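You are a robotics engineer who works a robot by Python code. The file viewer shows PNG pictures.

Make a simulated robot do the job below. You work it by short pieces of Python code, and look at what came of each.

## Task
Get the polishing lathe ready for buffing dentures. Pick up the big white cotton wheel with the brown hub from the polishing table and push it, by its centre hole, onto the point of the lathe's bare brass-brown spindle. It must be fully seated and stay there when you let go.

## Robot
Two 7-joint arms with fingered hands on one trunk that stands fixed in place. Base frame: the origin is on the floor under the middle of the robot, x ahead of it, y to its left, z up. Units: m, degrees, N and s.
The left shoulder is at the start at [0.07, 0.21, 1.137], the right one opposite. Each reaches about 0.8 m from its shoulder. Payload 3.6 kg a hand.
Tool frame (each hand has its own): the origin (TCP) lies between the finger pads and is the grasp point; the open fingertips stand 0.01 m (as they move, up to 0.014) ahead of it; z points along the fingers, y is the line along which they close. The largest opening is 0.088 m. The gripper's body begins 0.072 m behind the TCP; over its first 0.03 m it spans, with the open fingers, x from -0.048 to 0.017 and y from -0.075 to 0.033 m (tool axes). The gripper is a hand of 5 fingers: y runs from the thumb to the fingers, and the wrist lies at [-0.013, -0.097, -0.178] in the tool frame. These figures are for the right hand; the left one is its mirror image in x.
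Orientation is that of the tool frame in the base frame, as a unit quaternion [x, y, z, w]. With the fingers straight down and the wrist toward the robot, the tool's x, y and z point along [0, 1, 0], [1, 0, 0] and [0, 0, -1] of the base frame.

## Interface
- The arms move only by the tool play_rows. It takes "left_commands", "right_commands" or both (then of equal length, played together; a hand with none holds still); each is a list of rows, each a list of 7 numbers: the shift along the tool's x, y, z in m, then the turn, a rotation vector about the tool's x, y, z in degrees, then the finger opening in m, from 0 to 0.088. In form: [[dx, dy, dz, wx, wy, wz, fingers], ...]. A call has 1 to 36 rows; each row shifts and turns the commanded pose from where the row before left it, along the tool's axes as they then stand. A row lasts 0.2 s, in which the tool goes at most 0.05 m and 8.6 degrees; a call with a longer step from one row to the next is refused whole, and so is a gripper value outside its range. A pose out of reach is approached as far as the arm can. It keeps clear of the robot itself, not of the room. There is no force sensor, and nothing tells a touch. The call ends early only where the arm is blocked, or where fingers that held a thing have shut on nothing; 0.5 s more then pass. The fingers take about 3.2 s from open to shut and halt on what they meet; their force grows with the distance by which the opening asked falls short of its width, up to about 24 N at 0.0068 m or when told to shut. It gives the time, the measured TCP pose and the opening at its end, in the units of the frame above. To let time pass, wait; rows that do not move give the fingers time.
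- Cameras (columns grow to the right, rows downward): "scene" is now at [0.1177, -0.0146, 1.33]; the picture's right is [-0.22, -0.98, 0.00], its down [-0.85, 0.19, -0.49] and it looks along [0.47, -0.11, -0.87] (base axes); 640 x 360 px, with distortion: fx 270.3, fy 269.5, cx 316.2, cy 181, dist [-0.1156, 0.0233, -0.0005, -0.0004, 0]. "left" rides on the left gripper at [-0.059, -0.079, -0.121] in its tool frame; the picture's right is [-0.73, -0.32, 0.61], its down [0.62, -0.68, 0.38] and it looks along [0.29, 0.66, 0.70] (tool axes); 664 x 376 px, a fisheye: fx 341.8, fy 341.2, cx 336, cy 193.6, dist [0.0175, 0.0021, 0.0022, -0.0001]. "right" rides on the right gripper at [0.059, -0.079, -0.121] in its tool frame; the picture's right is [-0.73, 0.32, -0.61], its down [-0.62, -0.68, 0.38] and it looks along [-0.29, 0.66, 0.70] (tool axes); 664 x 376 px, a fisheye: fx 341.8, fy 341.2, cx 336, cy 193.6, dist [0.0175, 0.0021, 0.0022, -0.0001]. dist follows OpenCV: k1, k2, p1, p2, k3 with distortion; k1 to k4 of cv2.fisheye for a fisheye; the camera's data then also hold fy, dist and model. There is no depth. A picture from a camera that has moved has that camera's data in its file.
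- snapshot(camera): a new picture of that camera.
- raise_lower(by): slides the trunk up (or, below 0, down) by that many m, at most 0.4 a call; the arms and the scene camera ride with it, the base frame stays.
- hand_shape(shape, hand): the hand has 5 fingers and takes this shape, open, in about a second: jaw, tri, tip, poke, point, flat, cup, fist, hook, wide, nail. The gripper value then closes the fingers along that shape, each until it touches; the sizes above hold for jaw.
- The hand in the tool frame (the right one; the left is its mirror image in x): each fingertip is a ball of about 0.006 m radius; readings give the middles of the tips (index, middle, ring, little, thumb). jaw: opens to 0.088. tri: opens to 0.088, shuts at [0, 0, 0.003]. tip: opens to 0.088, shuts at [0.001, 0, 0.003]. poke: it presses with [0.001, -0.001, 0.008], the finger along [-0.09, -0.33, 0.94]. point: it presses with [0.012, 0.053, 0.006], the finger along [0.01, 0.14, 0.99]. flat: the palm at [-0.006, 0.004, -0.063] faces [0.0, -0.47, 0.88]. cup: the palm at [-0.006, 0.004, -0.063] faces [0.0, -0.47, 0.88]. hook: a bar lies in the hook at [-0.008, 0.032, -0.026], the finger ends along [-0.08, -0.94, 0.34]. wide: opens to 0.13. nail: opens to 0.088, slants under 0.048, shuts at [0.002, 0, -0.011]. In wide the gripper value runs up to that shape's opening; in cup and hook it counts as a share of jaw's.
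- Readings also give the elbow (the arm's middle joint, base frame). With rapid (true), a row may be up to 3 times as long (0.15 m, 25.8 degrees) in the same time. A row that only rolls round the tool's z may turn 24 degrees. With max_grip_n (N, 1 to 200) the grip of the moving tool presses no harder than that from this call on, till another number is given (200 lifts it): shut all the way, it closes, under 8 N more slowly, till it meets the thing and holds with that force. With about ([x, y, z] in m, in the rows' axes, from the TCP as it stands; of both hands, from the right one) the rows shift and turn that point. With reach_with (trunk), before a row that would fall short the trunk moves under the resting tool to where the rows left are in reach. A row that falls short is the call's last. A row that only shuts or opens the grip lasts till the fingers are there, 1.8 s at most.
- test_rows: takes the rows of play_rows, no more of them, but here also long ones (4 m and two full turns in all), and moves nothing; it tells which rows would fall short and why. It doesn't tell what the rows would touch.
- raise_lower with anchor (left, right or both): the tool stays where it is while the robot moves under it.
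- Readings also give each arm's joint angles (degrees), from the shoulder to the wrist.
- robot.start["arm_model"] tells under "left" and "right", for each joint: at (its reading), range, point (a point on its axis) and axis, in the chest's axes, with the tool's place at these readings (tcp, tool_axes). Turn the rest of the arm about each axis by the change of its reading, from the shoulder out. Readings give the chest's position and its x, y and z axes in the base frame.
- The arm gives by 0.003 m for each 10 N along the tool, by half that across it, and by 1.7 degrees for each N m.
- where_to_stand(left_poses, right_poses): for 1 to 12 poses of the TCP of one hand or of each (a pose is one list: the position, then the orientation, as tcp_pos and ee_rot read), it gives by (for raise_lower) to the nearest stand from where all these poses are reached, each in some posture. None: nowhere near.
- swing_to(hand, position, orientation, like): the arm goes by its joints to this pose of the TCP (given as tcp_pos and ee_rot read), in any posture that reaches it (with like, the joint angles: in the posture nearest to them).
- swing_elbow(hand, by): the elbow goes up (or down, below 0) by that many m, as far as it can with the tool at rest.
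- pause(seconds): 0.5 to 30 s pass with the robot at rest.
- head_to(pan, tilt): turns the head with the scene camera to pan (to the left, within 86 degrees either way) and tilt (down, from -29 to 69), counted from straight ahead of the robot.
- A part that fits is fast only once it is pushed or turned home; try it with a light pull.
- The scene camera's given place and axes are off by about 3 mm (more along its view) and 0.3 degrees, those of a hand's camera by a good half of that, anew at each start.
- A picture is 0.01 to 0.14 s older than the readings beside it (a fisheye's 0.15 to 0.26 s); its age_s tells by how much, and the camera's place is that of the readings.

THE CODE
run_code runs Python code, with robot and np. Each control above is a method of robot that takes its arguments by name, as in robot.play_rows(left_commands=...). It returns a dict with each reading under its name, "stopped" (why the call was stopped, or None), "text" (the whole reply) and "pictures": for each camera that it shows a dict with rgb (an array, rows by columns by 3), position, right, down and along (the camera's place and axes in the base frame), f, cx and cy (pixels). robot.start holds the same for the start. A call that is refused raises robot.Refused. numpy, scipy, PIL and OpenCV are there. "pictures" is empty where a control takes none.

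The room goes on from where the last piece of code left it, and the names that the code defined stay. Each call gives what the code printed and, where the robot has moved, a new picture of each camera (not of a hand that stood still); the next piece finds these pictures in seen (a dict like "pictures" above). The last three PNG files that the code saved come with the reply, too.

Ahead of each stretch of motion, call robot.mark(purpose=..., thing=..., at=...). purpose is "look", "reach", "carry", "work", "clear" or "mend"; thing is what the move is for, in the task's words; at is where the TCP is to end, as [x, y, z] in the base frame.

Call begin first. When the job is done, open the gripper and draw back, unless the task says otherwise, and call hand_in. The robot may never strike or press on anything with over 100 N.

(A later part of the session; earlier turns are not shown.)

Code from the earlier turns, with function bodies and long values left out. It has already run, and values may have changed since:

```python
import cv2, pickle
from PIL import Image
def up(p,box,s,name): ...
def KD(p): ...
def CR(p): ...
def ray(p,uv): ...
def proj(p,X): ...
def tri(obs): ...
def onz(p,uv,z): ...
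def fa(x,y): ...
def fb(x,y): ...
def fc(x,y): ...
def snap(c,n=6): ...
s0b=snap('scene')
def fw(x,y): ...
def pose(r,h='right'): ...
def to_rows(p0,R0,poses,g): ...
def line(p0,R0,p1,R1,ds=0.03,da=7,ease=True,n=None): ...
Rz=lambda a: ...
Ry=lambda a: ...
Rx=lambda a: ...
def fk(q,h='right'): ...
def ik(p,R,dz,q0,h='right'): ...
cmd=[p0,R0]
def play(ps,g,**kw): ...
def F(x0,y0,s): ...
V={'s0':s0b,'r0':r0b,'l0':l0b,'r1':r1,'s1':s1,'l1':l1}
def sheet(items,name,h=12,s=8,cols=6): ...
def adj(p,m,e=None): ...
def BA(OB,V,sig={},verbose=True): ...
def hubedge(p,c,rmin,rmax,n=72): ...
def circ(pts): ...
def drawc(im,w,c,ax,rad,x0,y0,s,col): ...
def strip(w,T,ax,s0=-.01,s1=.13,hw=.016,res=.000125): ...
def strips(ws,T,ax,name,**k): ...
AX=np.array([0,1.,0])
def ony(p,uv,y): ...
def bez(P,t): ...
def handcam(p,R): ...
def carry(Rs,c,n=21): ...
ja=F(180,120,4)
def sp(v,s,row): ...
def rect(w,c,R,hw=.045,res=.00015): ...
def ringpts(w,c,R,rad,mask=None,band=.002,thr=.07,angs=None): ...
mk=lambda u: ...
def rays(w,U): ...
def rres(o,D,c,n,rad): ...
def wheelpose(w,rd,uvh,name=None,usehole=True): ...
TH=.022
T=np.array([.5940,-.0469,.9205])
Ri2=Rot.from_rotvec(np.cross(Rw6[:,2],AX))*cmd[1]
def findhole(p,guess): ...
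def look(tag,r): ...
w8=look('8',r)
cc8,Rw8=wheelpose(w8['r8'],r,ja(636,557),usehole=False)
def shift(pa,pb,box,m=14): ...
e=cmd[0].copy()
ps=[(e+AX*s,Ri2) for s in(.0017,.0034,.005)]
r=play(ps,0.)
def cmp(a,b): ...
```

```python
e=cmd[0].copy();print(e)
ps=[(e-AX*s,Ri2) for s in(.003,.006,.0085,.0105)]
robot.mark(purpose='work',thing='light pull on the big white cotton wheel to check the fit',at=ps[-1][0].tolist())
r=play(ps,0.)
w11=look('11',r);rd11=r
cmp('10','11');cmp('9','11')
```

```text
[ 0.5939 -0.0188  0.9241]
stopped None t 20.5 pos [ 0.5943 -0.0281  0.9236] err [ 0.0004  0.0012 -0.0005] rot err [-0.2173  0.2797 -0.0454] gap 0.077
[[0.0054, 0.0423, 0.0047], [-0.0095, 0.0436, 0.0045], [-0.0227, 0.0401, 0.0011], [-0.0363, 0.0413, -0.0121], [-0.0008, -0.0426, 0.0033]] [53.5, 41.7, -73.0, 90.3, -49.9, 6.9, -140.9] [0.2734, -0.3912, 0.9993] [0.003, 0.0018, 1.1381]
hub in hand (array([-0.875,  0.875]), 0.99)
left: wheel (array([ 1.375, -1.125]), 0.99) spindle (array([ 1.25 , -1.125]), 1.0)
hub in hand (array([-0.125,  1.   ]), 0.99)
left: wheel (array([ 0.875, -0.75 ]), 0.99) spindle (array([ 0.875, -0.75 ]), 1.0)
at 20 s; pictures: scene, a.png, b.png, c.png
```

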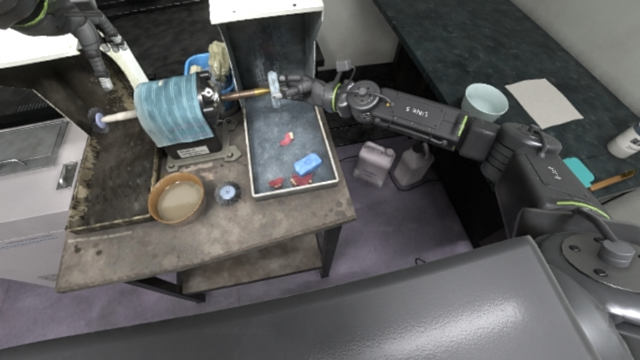

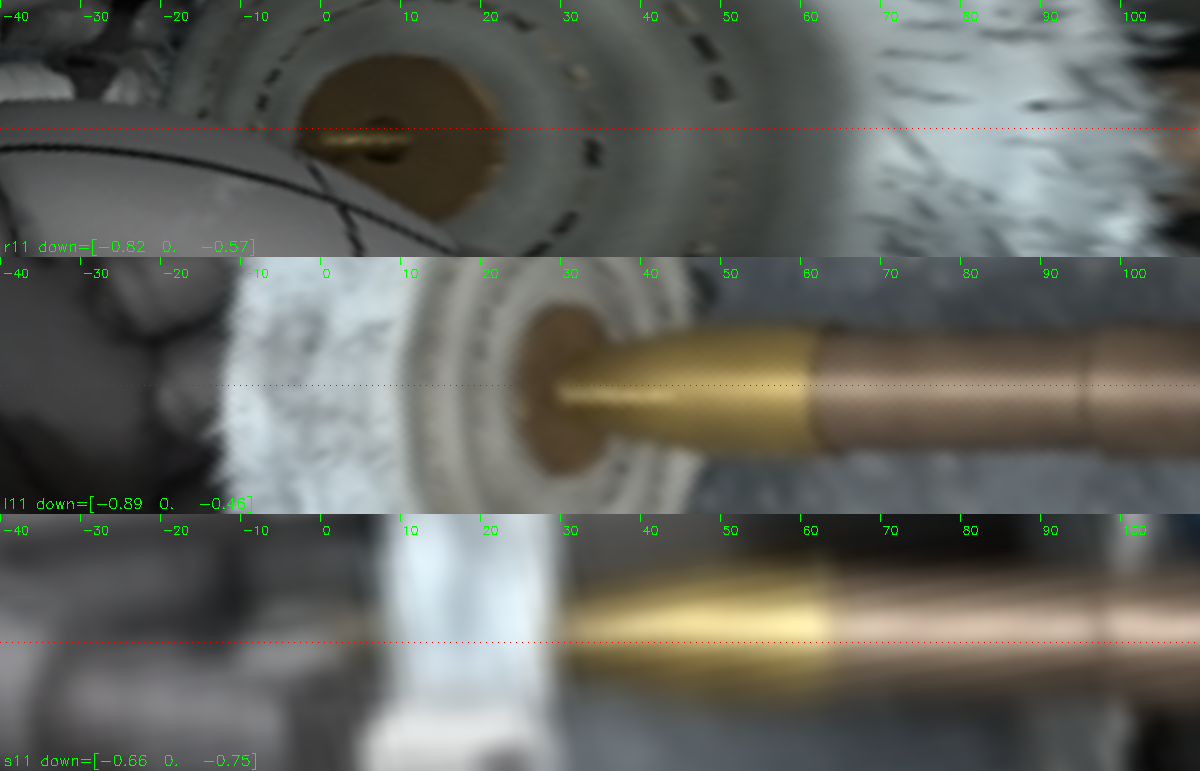

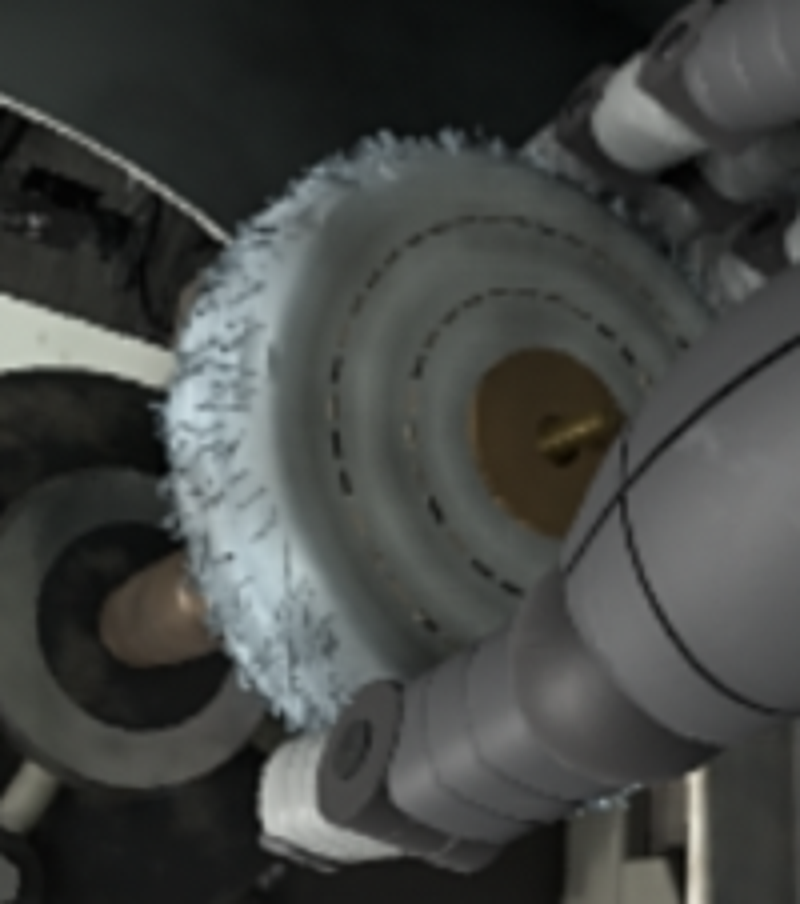

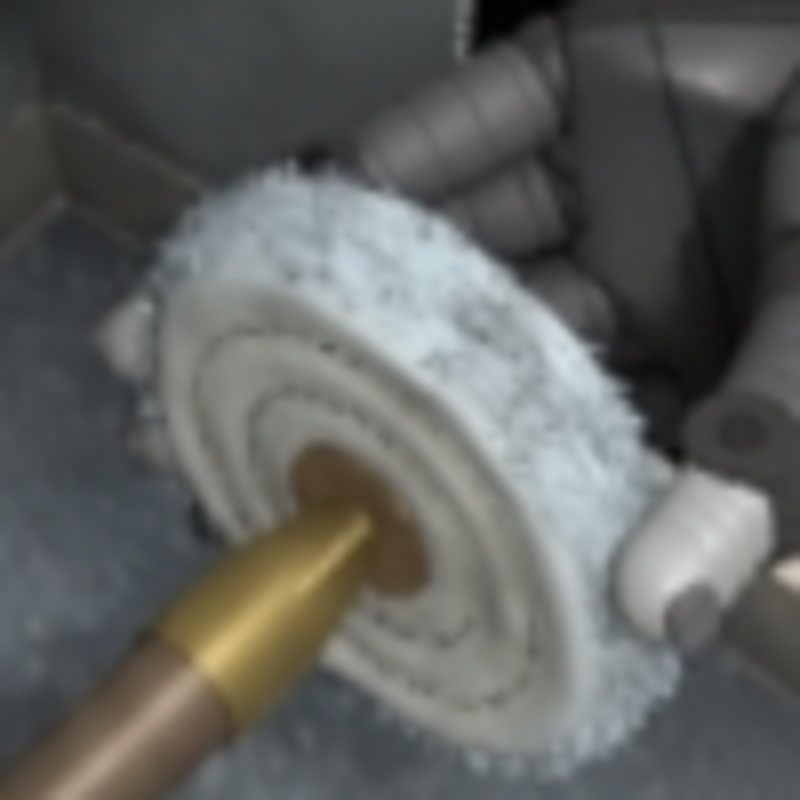

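```python
def ecc(pa,pb,box):
    x0,y0,x1,y1=box
    A=cv2.cvtColor(pa['rgb'],cv2.COLOR_RGB2GRAY).astype(np.float32);B=cv2.cvtColor(pb['rgb'],cv2.COLOR_RGB2GRAY).astype(np.float32)
    w=np.array([[1,0,x0],[0,1,y0]],np.float32)
    _,w=cv2.findTransformECC(A[y0:y1,x0:x1],B,w,cv2.MOTION_TRANSLATION,(3,100,1e-6),None,3);return (w[:,2]-[x0,y0]).round(2)
for k in('6','7','8','9','10','11'):
    print(k,'left bg',ecc(V['l6'],V['l'+k],(380,140,540,300)),'scene bg',ecc(V['s6'],V['s'+k],(130,80,240,220)),
      'wheel-spindle',shift(V['l9'],V['l'+k],(596,66,625,82),8)[0]-shift(V['l9'],V['l'+k],(570,95,598,118),8)[0],'right bg',shift(V['r9'],V['r'+k],(530,60,610,170),14))
```

```text
6 left bg [-0.02 -0.  ] scene bg [0.01 0.01] wheel-spindle [-5.5   -1.875] right bg (array([-14.,  14.]), 0.49)
7 left bg [-0.08 -0.02] scene bg [ 0.03 -0.02] wheel-spindle [ 7.125 -7.25 ] right bg (array([-14.,  14.]), 0.47)
8 left bg [-0.07 -0.06] scene bg [ 0.03 -0.02] wheel-spindle [ 4.125 -3.75 ] right bg (array([-7.625,  6.625]), 0.91)
9 left bg [-1.19  0.85] scene bg [-0.56  0.17] wheel-spindle [0. 0.] right bg (array([0., 0.]), 1.0)
10 left bg [-1.75  1.29] scene bg [-0.87  0.27] wheel-spindle [0.125 0.125] right bg (array([0.125, 0.125]), 1.0)
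11 left bg [ 0.02 -0.1 ] scene bg [ 0.28 -0.09] wheel-spindle [0. 0.] right bg (array([-0.25,  1.  ]), 1.0)
at 20 s; pictures: none, as the robot has not moved
```

```python
e=cmd[0].copy()
ps=[(e-AX*.0013,Ri2)]
robot.mark(purpose='work',thing='light pull on the big white cotton wheel to check the fit',at=ps[-1][0].tolist())
r=play(ps,0.)
w12=look('12',r);rd12=r
for k in('11','12'):
    print(k,'left bg',ecc(V['l6'],V['l'+k],(380,140,540,300)),'scene bg',ecc(V['s6'],V['s'+k],(130,80,240,220)),
      'wheel-spindle',shift(V['l9'],V['l'+k],(596,66,625,82),8)[0]-shift(V['l9'],V['l'+k],(570,95,598,118),8)[0],'right bg',shift(V['r9'],V['r'+k],(530,60,610,170),14))
```

```text
stopped None t 21.0 pos [ 0.5949 -0.0284  0.9245] err [0.001  0.0022 0.0004] rot err [-0.1541  0.0988 -0.0006] gap 0.0774
[[0.0054, 0.0423, 0.0047], [-0.0095, 0.0436, 0.0045], [-0.0227, 0.0401, 0.0011], [-0.0363, 0.0413, -0.0121], [-0.0008, -0.0426, 0.0033]] [53.2, 41.8, -72.6, 90.2, -49.9, 7.3, -141.1] [0.2751, -0.394, 0.995] [0.0049, 0.0016, 1.1381]
11 left bg [ 0.02 -0.1 ] scene bg [ 0.28 -0.09] wheel-spindle [0. 0.] right bg (array([-0.25,  1.  ]), 1.0)
12 left bg [ 0.5 -0.4] scene bg [ 0.41 -0.1 ] wheel-spindle [0.25 0.  ] right bg (array([-0.5,  1. ]), 1.0)
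at 21 s; pictures: scene, a.png, b.png, c.png
```

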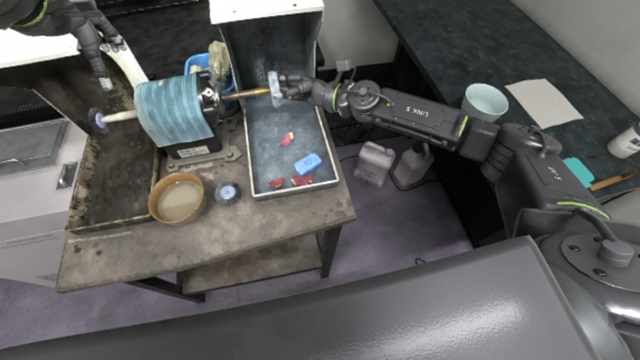

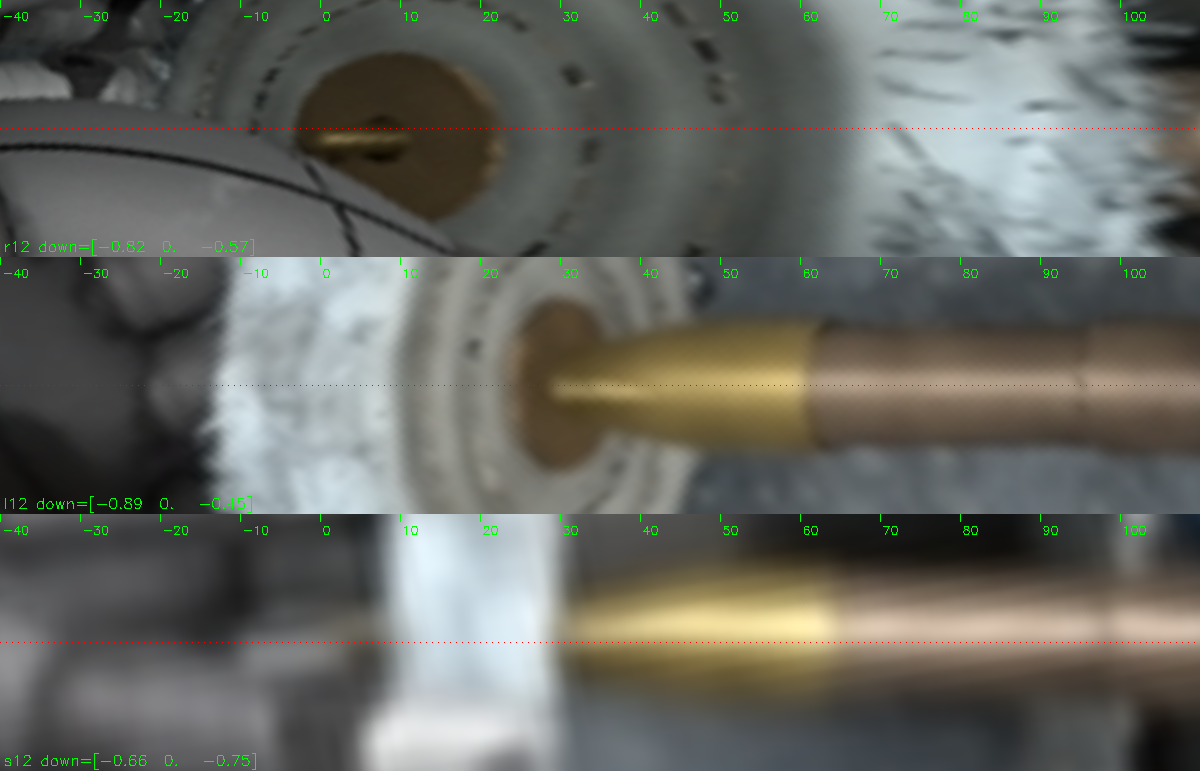

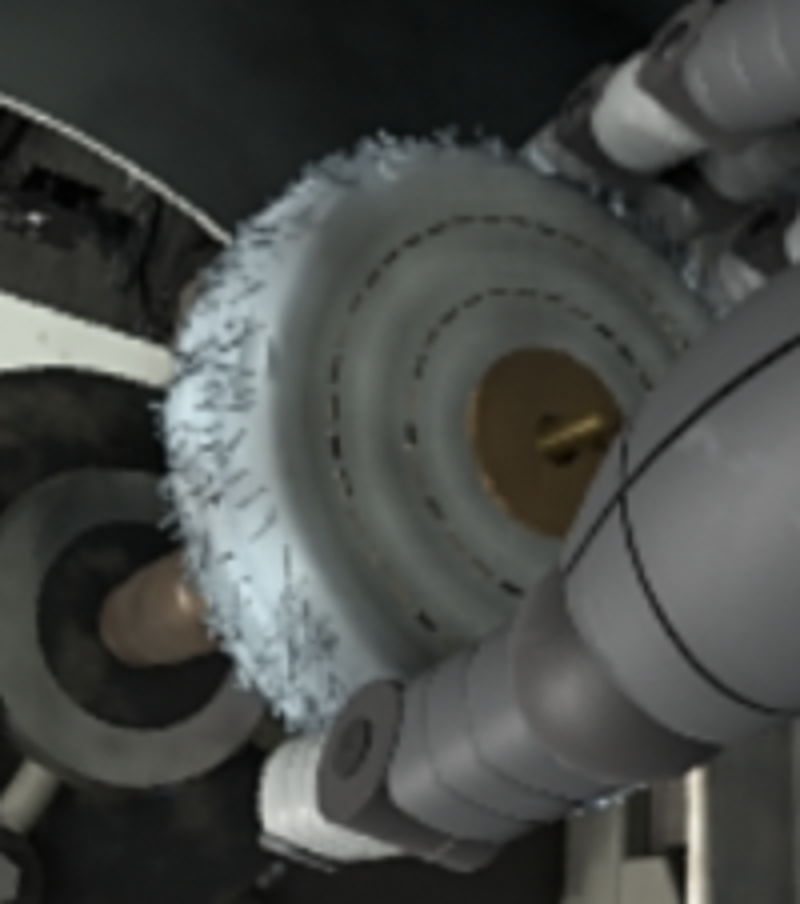

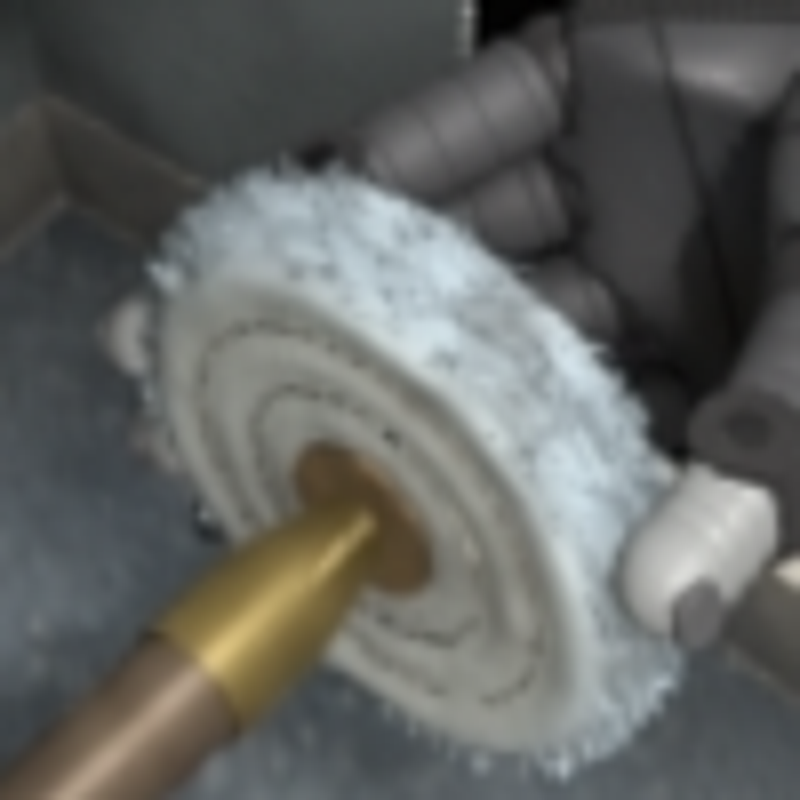

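```python
e=cmd[0]+AX*.003
robot.mark(purpose='clear',thing='big white cotton wheel',at=e.tolist())
r=play([(e,Ri2),(e,Ri2)],[0.,.088])
w13=look('13',r)
k='13';print('wheel-spindle',shift(V['l9'],V['l'+k],(596,66,625,82),8)[0]-shift(V['l9'],V['l'+k],(570,95,598,118),8)[0])
p,R=pose(r);tips=p+R.apply(r['right_fingertips']);print(np.hypot(tips[:,0]-T[0],tips[:,2]-T[2]))
```

```text
stopped None t 24.6 pos [ 0.5936 -0.0286  0.9241] err [-0.0003 -0.001  -0.    ] rot err [-0.0397  0.2099 -0.0188] gap 0.0873
[[0.0058, 0.0503, 0.0023], [-0.0102, 0.0476, 0.0035], [-0.0228, 0.0491, 0.0002], [-0.0359, 0.0462, -0.0147], [0.0006, -0.0493, 0.0019]] [53.3, 41.8, -72.8, 90.4, -50.0, 7.0, -140.8] [0.275, -0.396, 0.9952] [0.0036, 0.0003, 1.1388]
wheel-spindle [0.125 0.125]
[0.0496 0.0466 0.0514 0.0553 0.051 ]
at 25 s; pictures: scene, right, a.png, b.png, c.png
```

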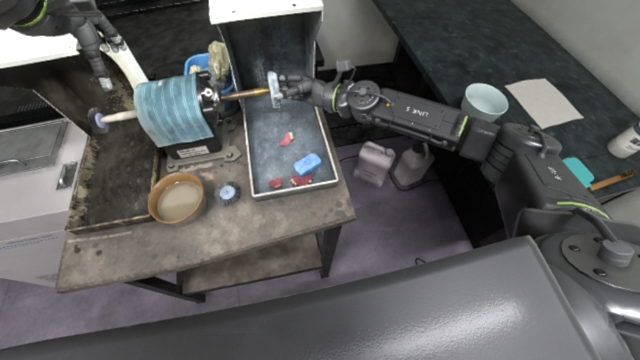

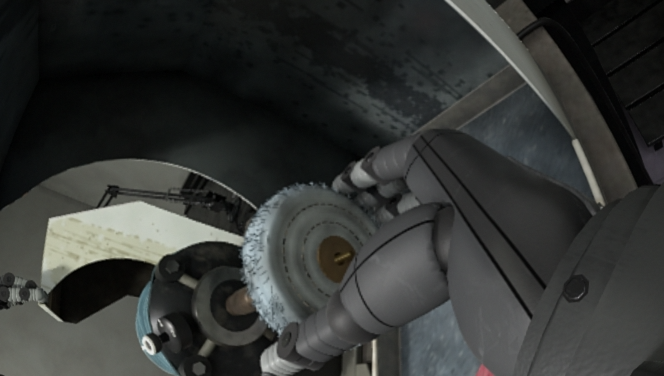

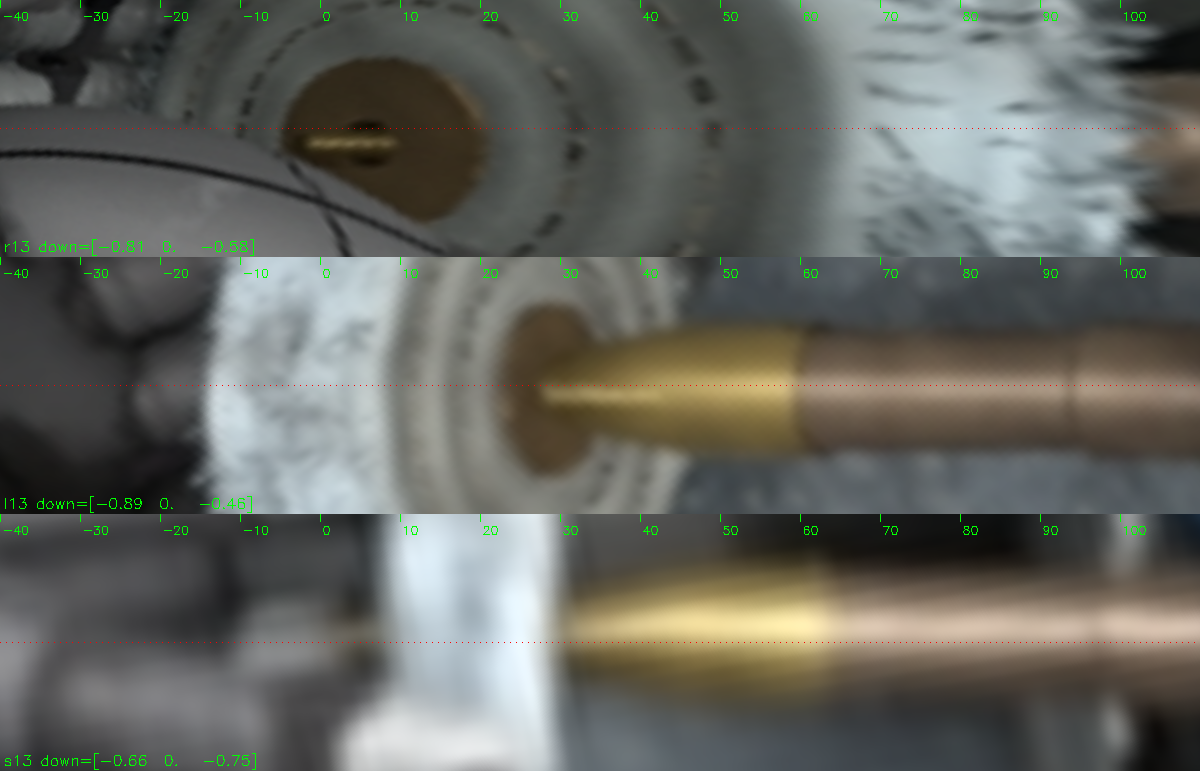

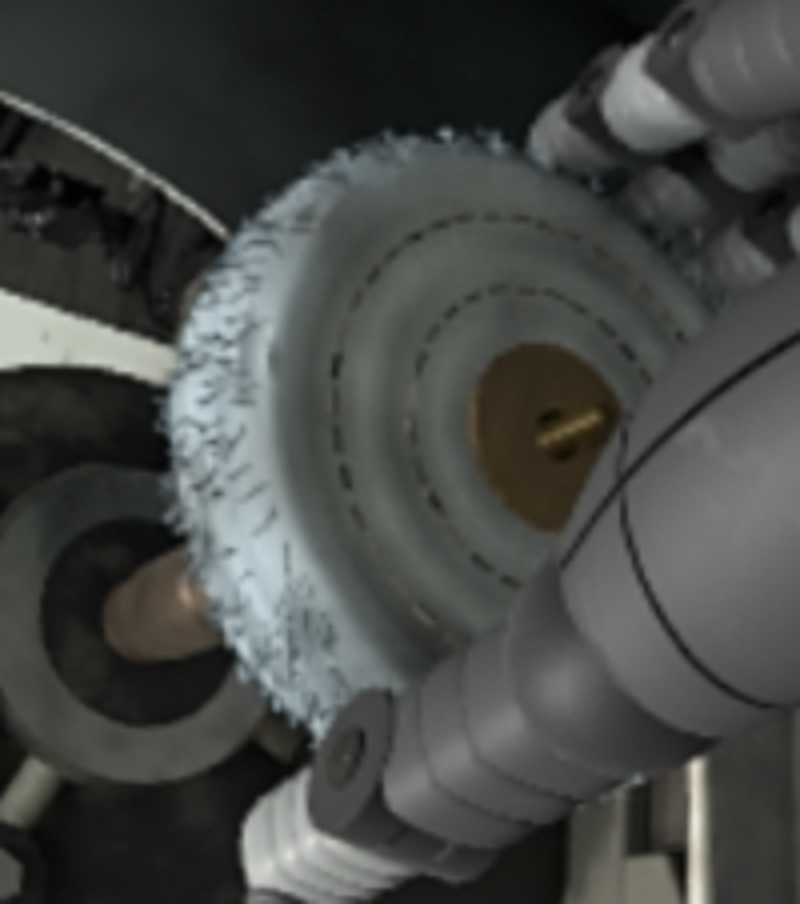

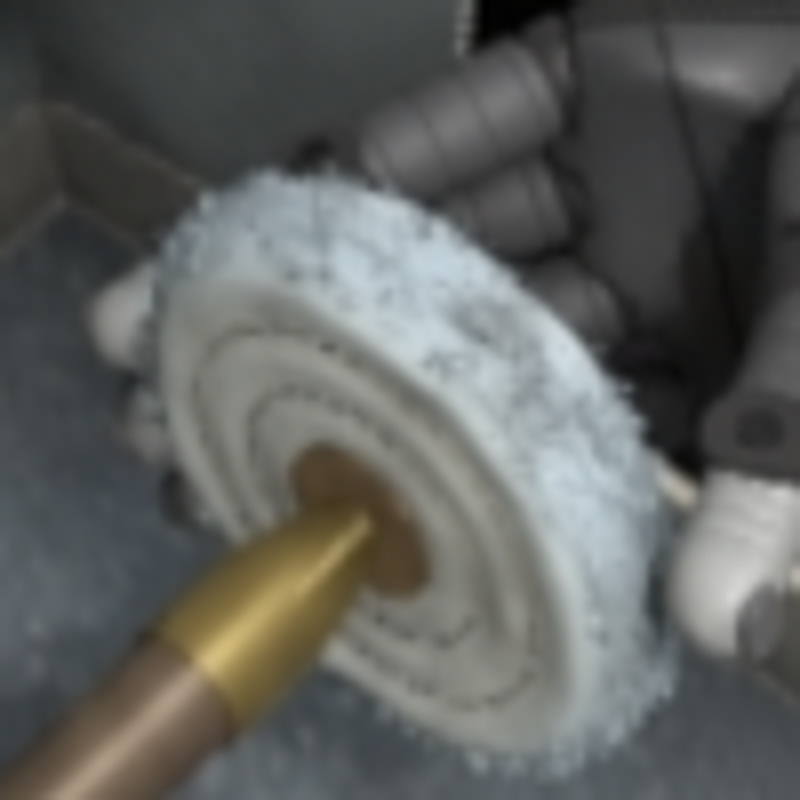

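```python
e=cmd[0].copy()
offs=[[.0005,-.005,0],[.0005,-.013,0],[.0005,-.022,0],[0,-.031,0],[-.007,-.039,0],[-.02,-.047,.001],[-.039,-.057,.004],[-.059,-.072,.010],[-.076,-.092,.018],[-.088,-.112,.026],[-.094,-.126,.032],[-.096,-.132,.035]]
ps=[(e+np.array(o),Ri2) for o in offs]
print(robot.test_rows(right_commands=to_rows(*cmd,ps,.088))['text'])
robot.mark(purpose='clear',thing='big white cotton wheel',at=ps[-1][0].tolist())
r=play(ps,.088)
w14=look('14',r)
k='14';print('wheel-spindle',shift(V['l9'],V['l'+k],(596,66,625,82),8)[0]-shift(V['l9'],V['l'+k],(570,95,598,118),8)[0])
A=np.hstack([s0b['rgb'][20:280,120:380],V['s14']['rgb'][20:280,120:380]]);Image.fromarray(cv2.resize(A,None,fx=3,fy=3,interpolation=cv2.INTER_CUBIC)).save('b.png')
```

```text
every row is in reach
right fingertips at the last pose, as now bent (base frame): [[0.546, -0.159, 0.947], [0.539, -0.157, 0.933], [0.536, -0.16, 0.921], [0.528, -0.175, 0.909], [0.452, -0.157, 0.976]]
stopped None t 27.5 pos [ 0.4979 -0.1604  0.9599] err [ 0.     -0.0008  0.0008] rot err [-0.1061  0.1652 -0.067 ] gap 0.0875
[[0.0044, 0.0491, 0.0023], [-0.0091, 0.0498, 0.0031], [-0.0233, 0.0507, 0.0001], [-0.0359, 0.0462, -0.0147], [0.0001, -0.0505, 0.0019]] [27.9, 68.2, -46.9, 112.2, -37.0, 15.7, -152.8] [0.1504, -0.4861, 1.0265] [0.003, 0.0006, 1.137]
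wheel-spindle [-0.25  0.5 ]
at 27 s; pictures: scene, right, a.png, c.png, b.png
```

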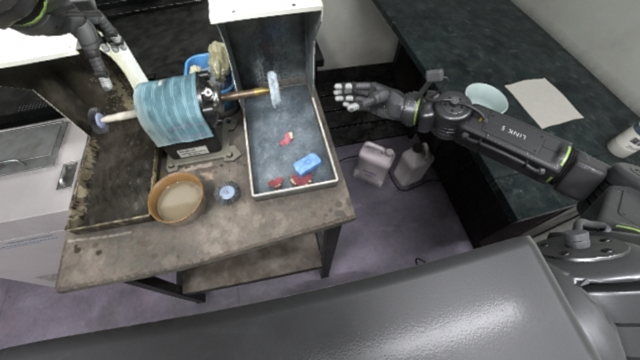

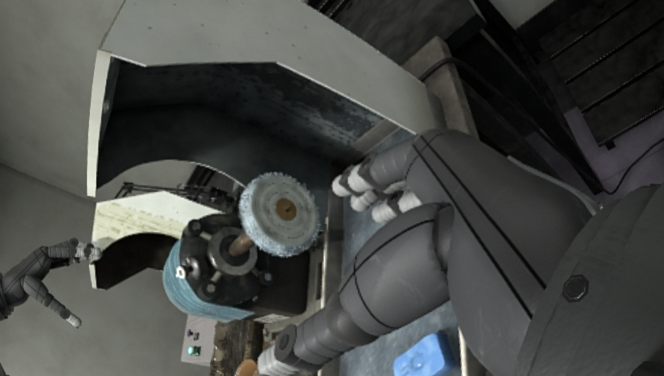

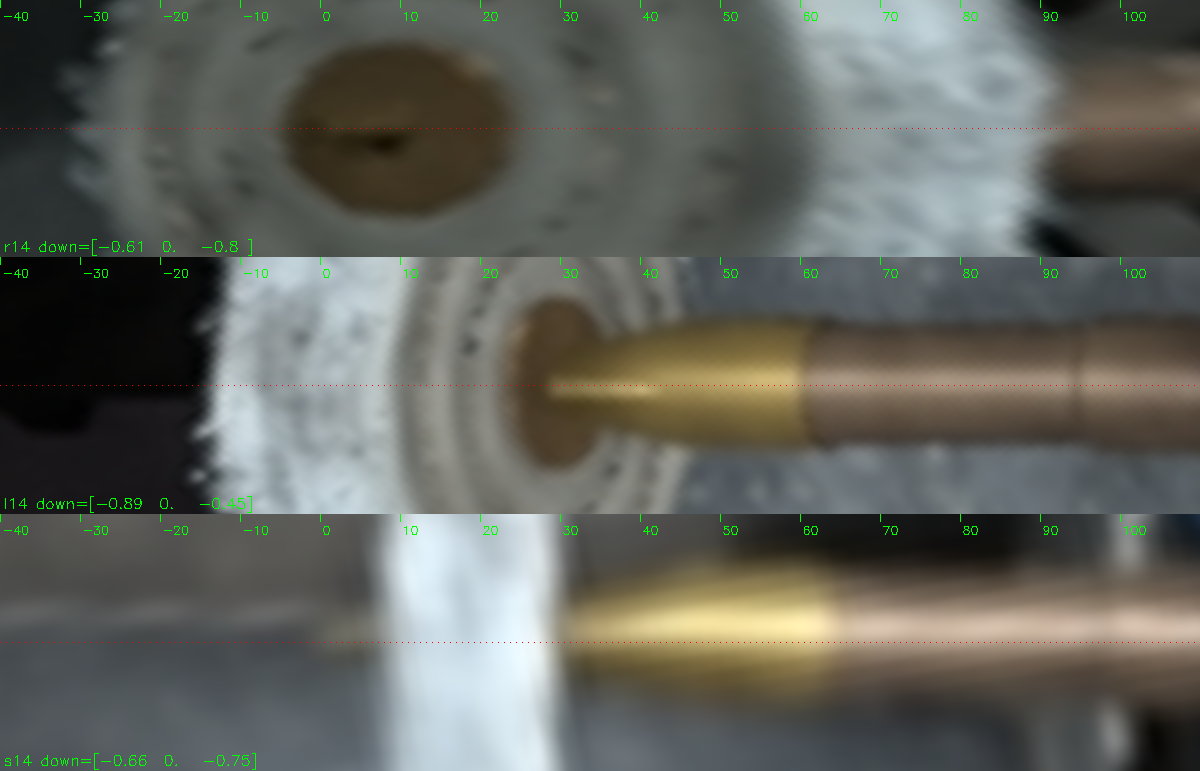

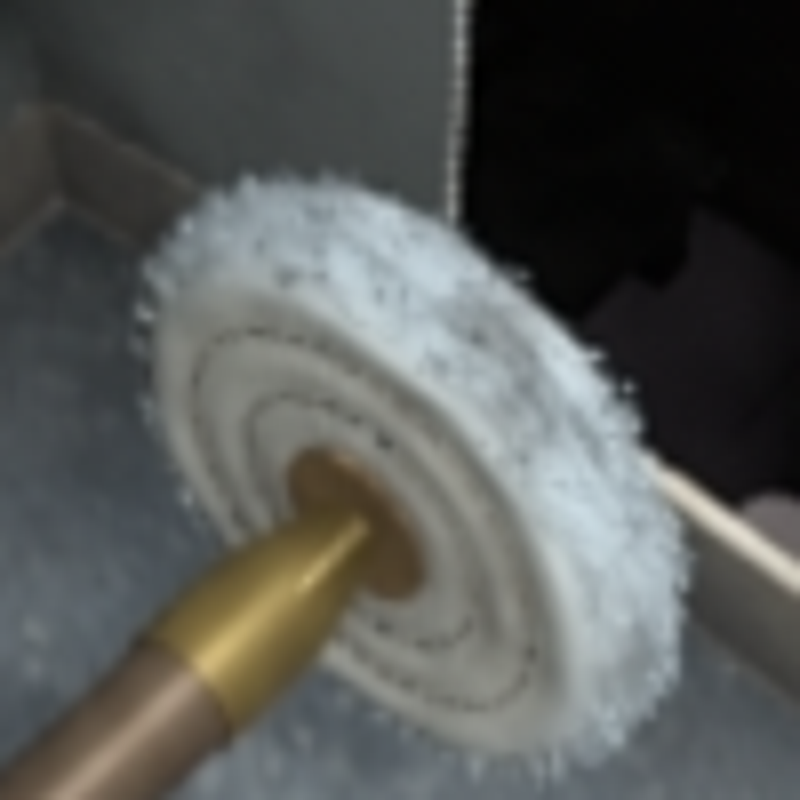

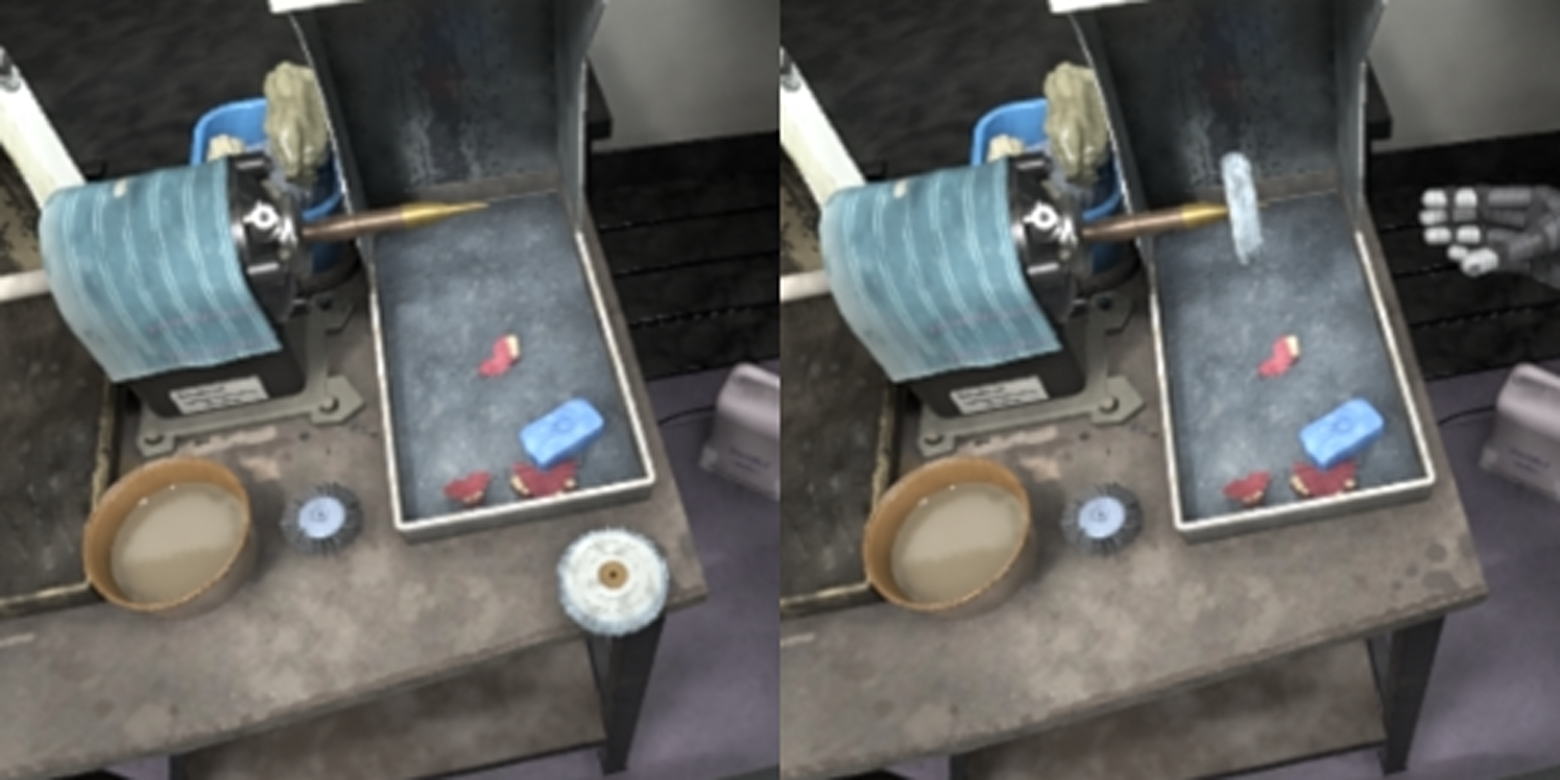

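Request:
hand_in()

```text
Handed in.
```

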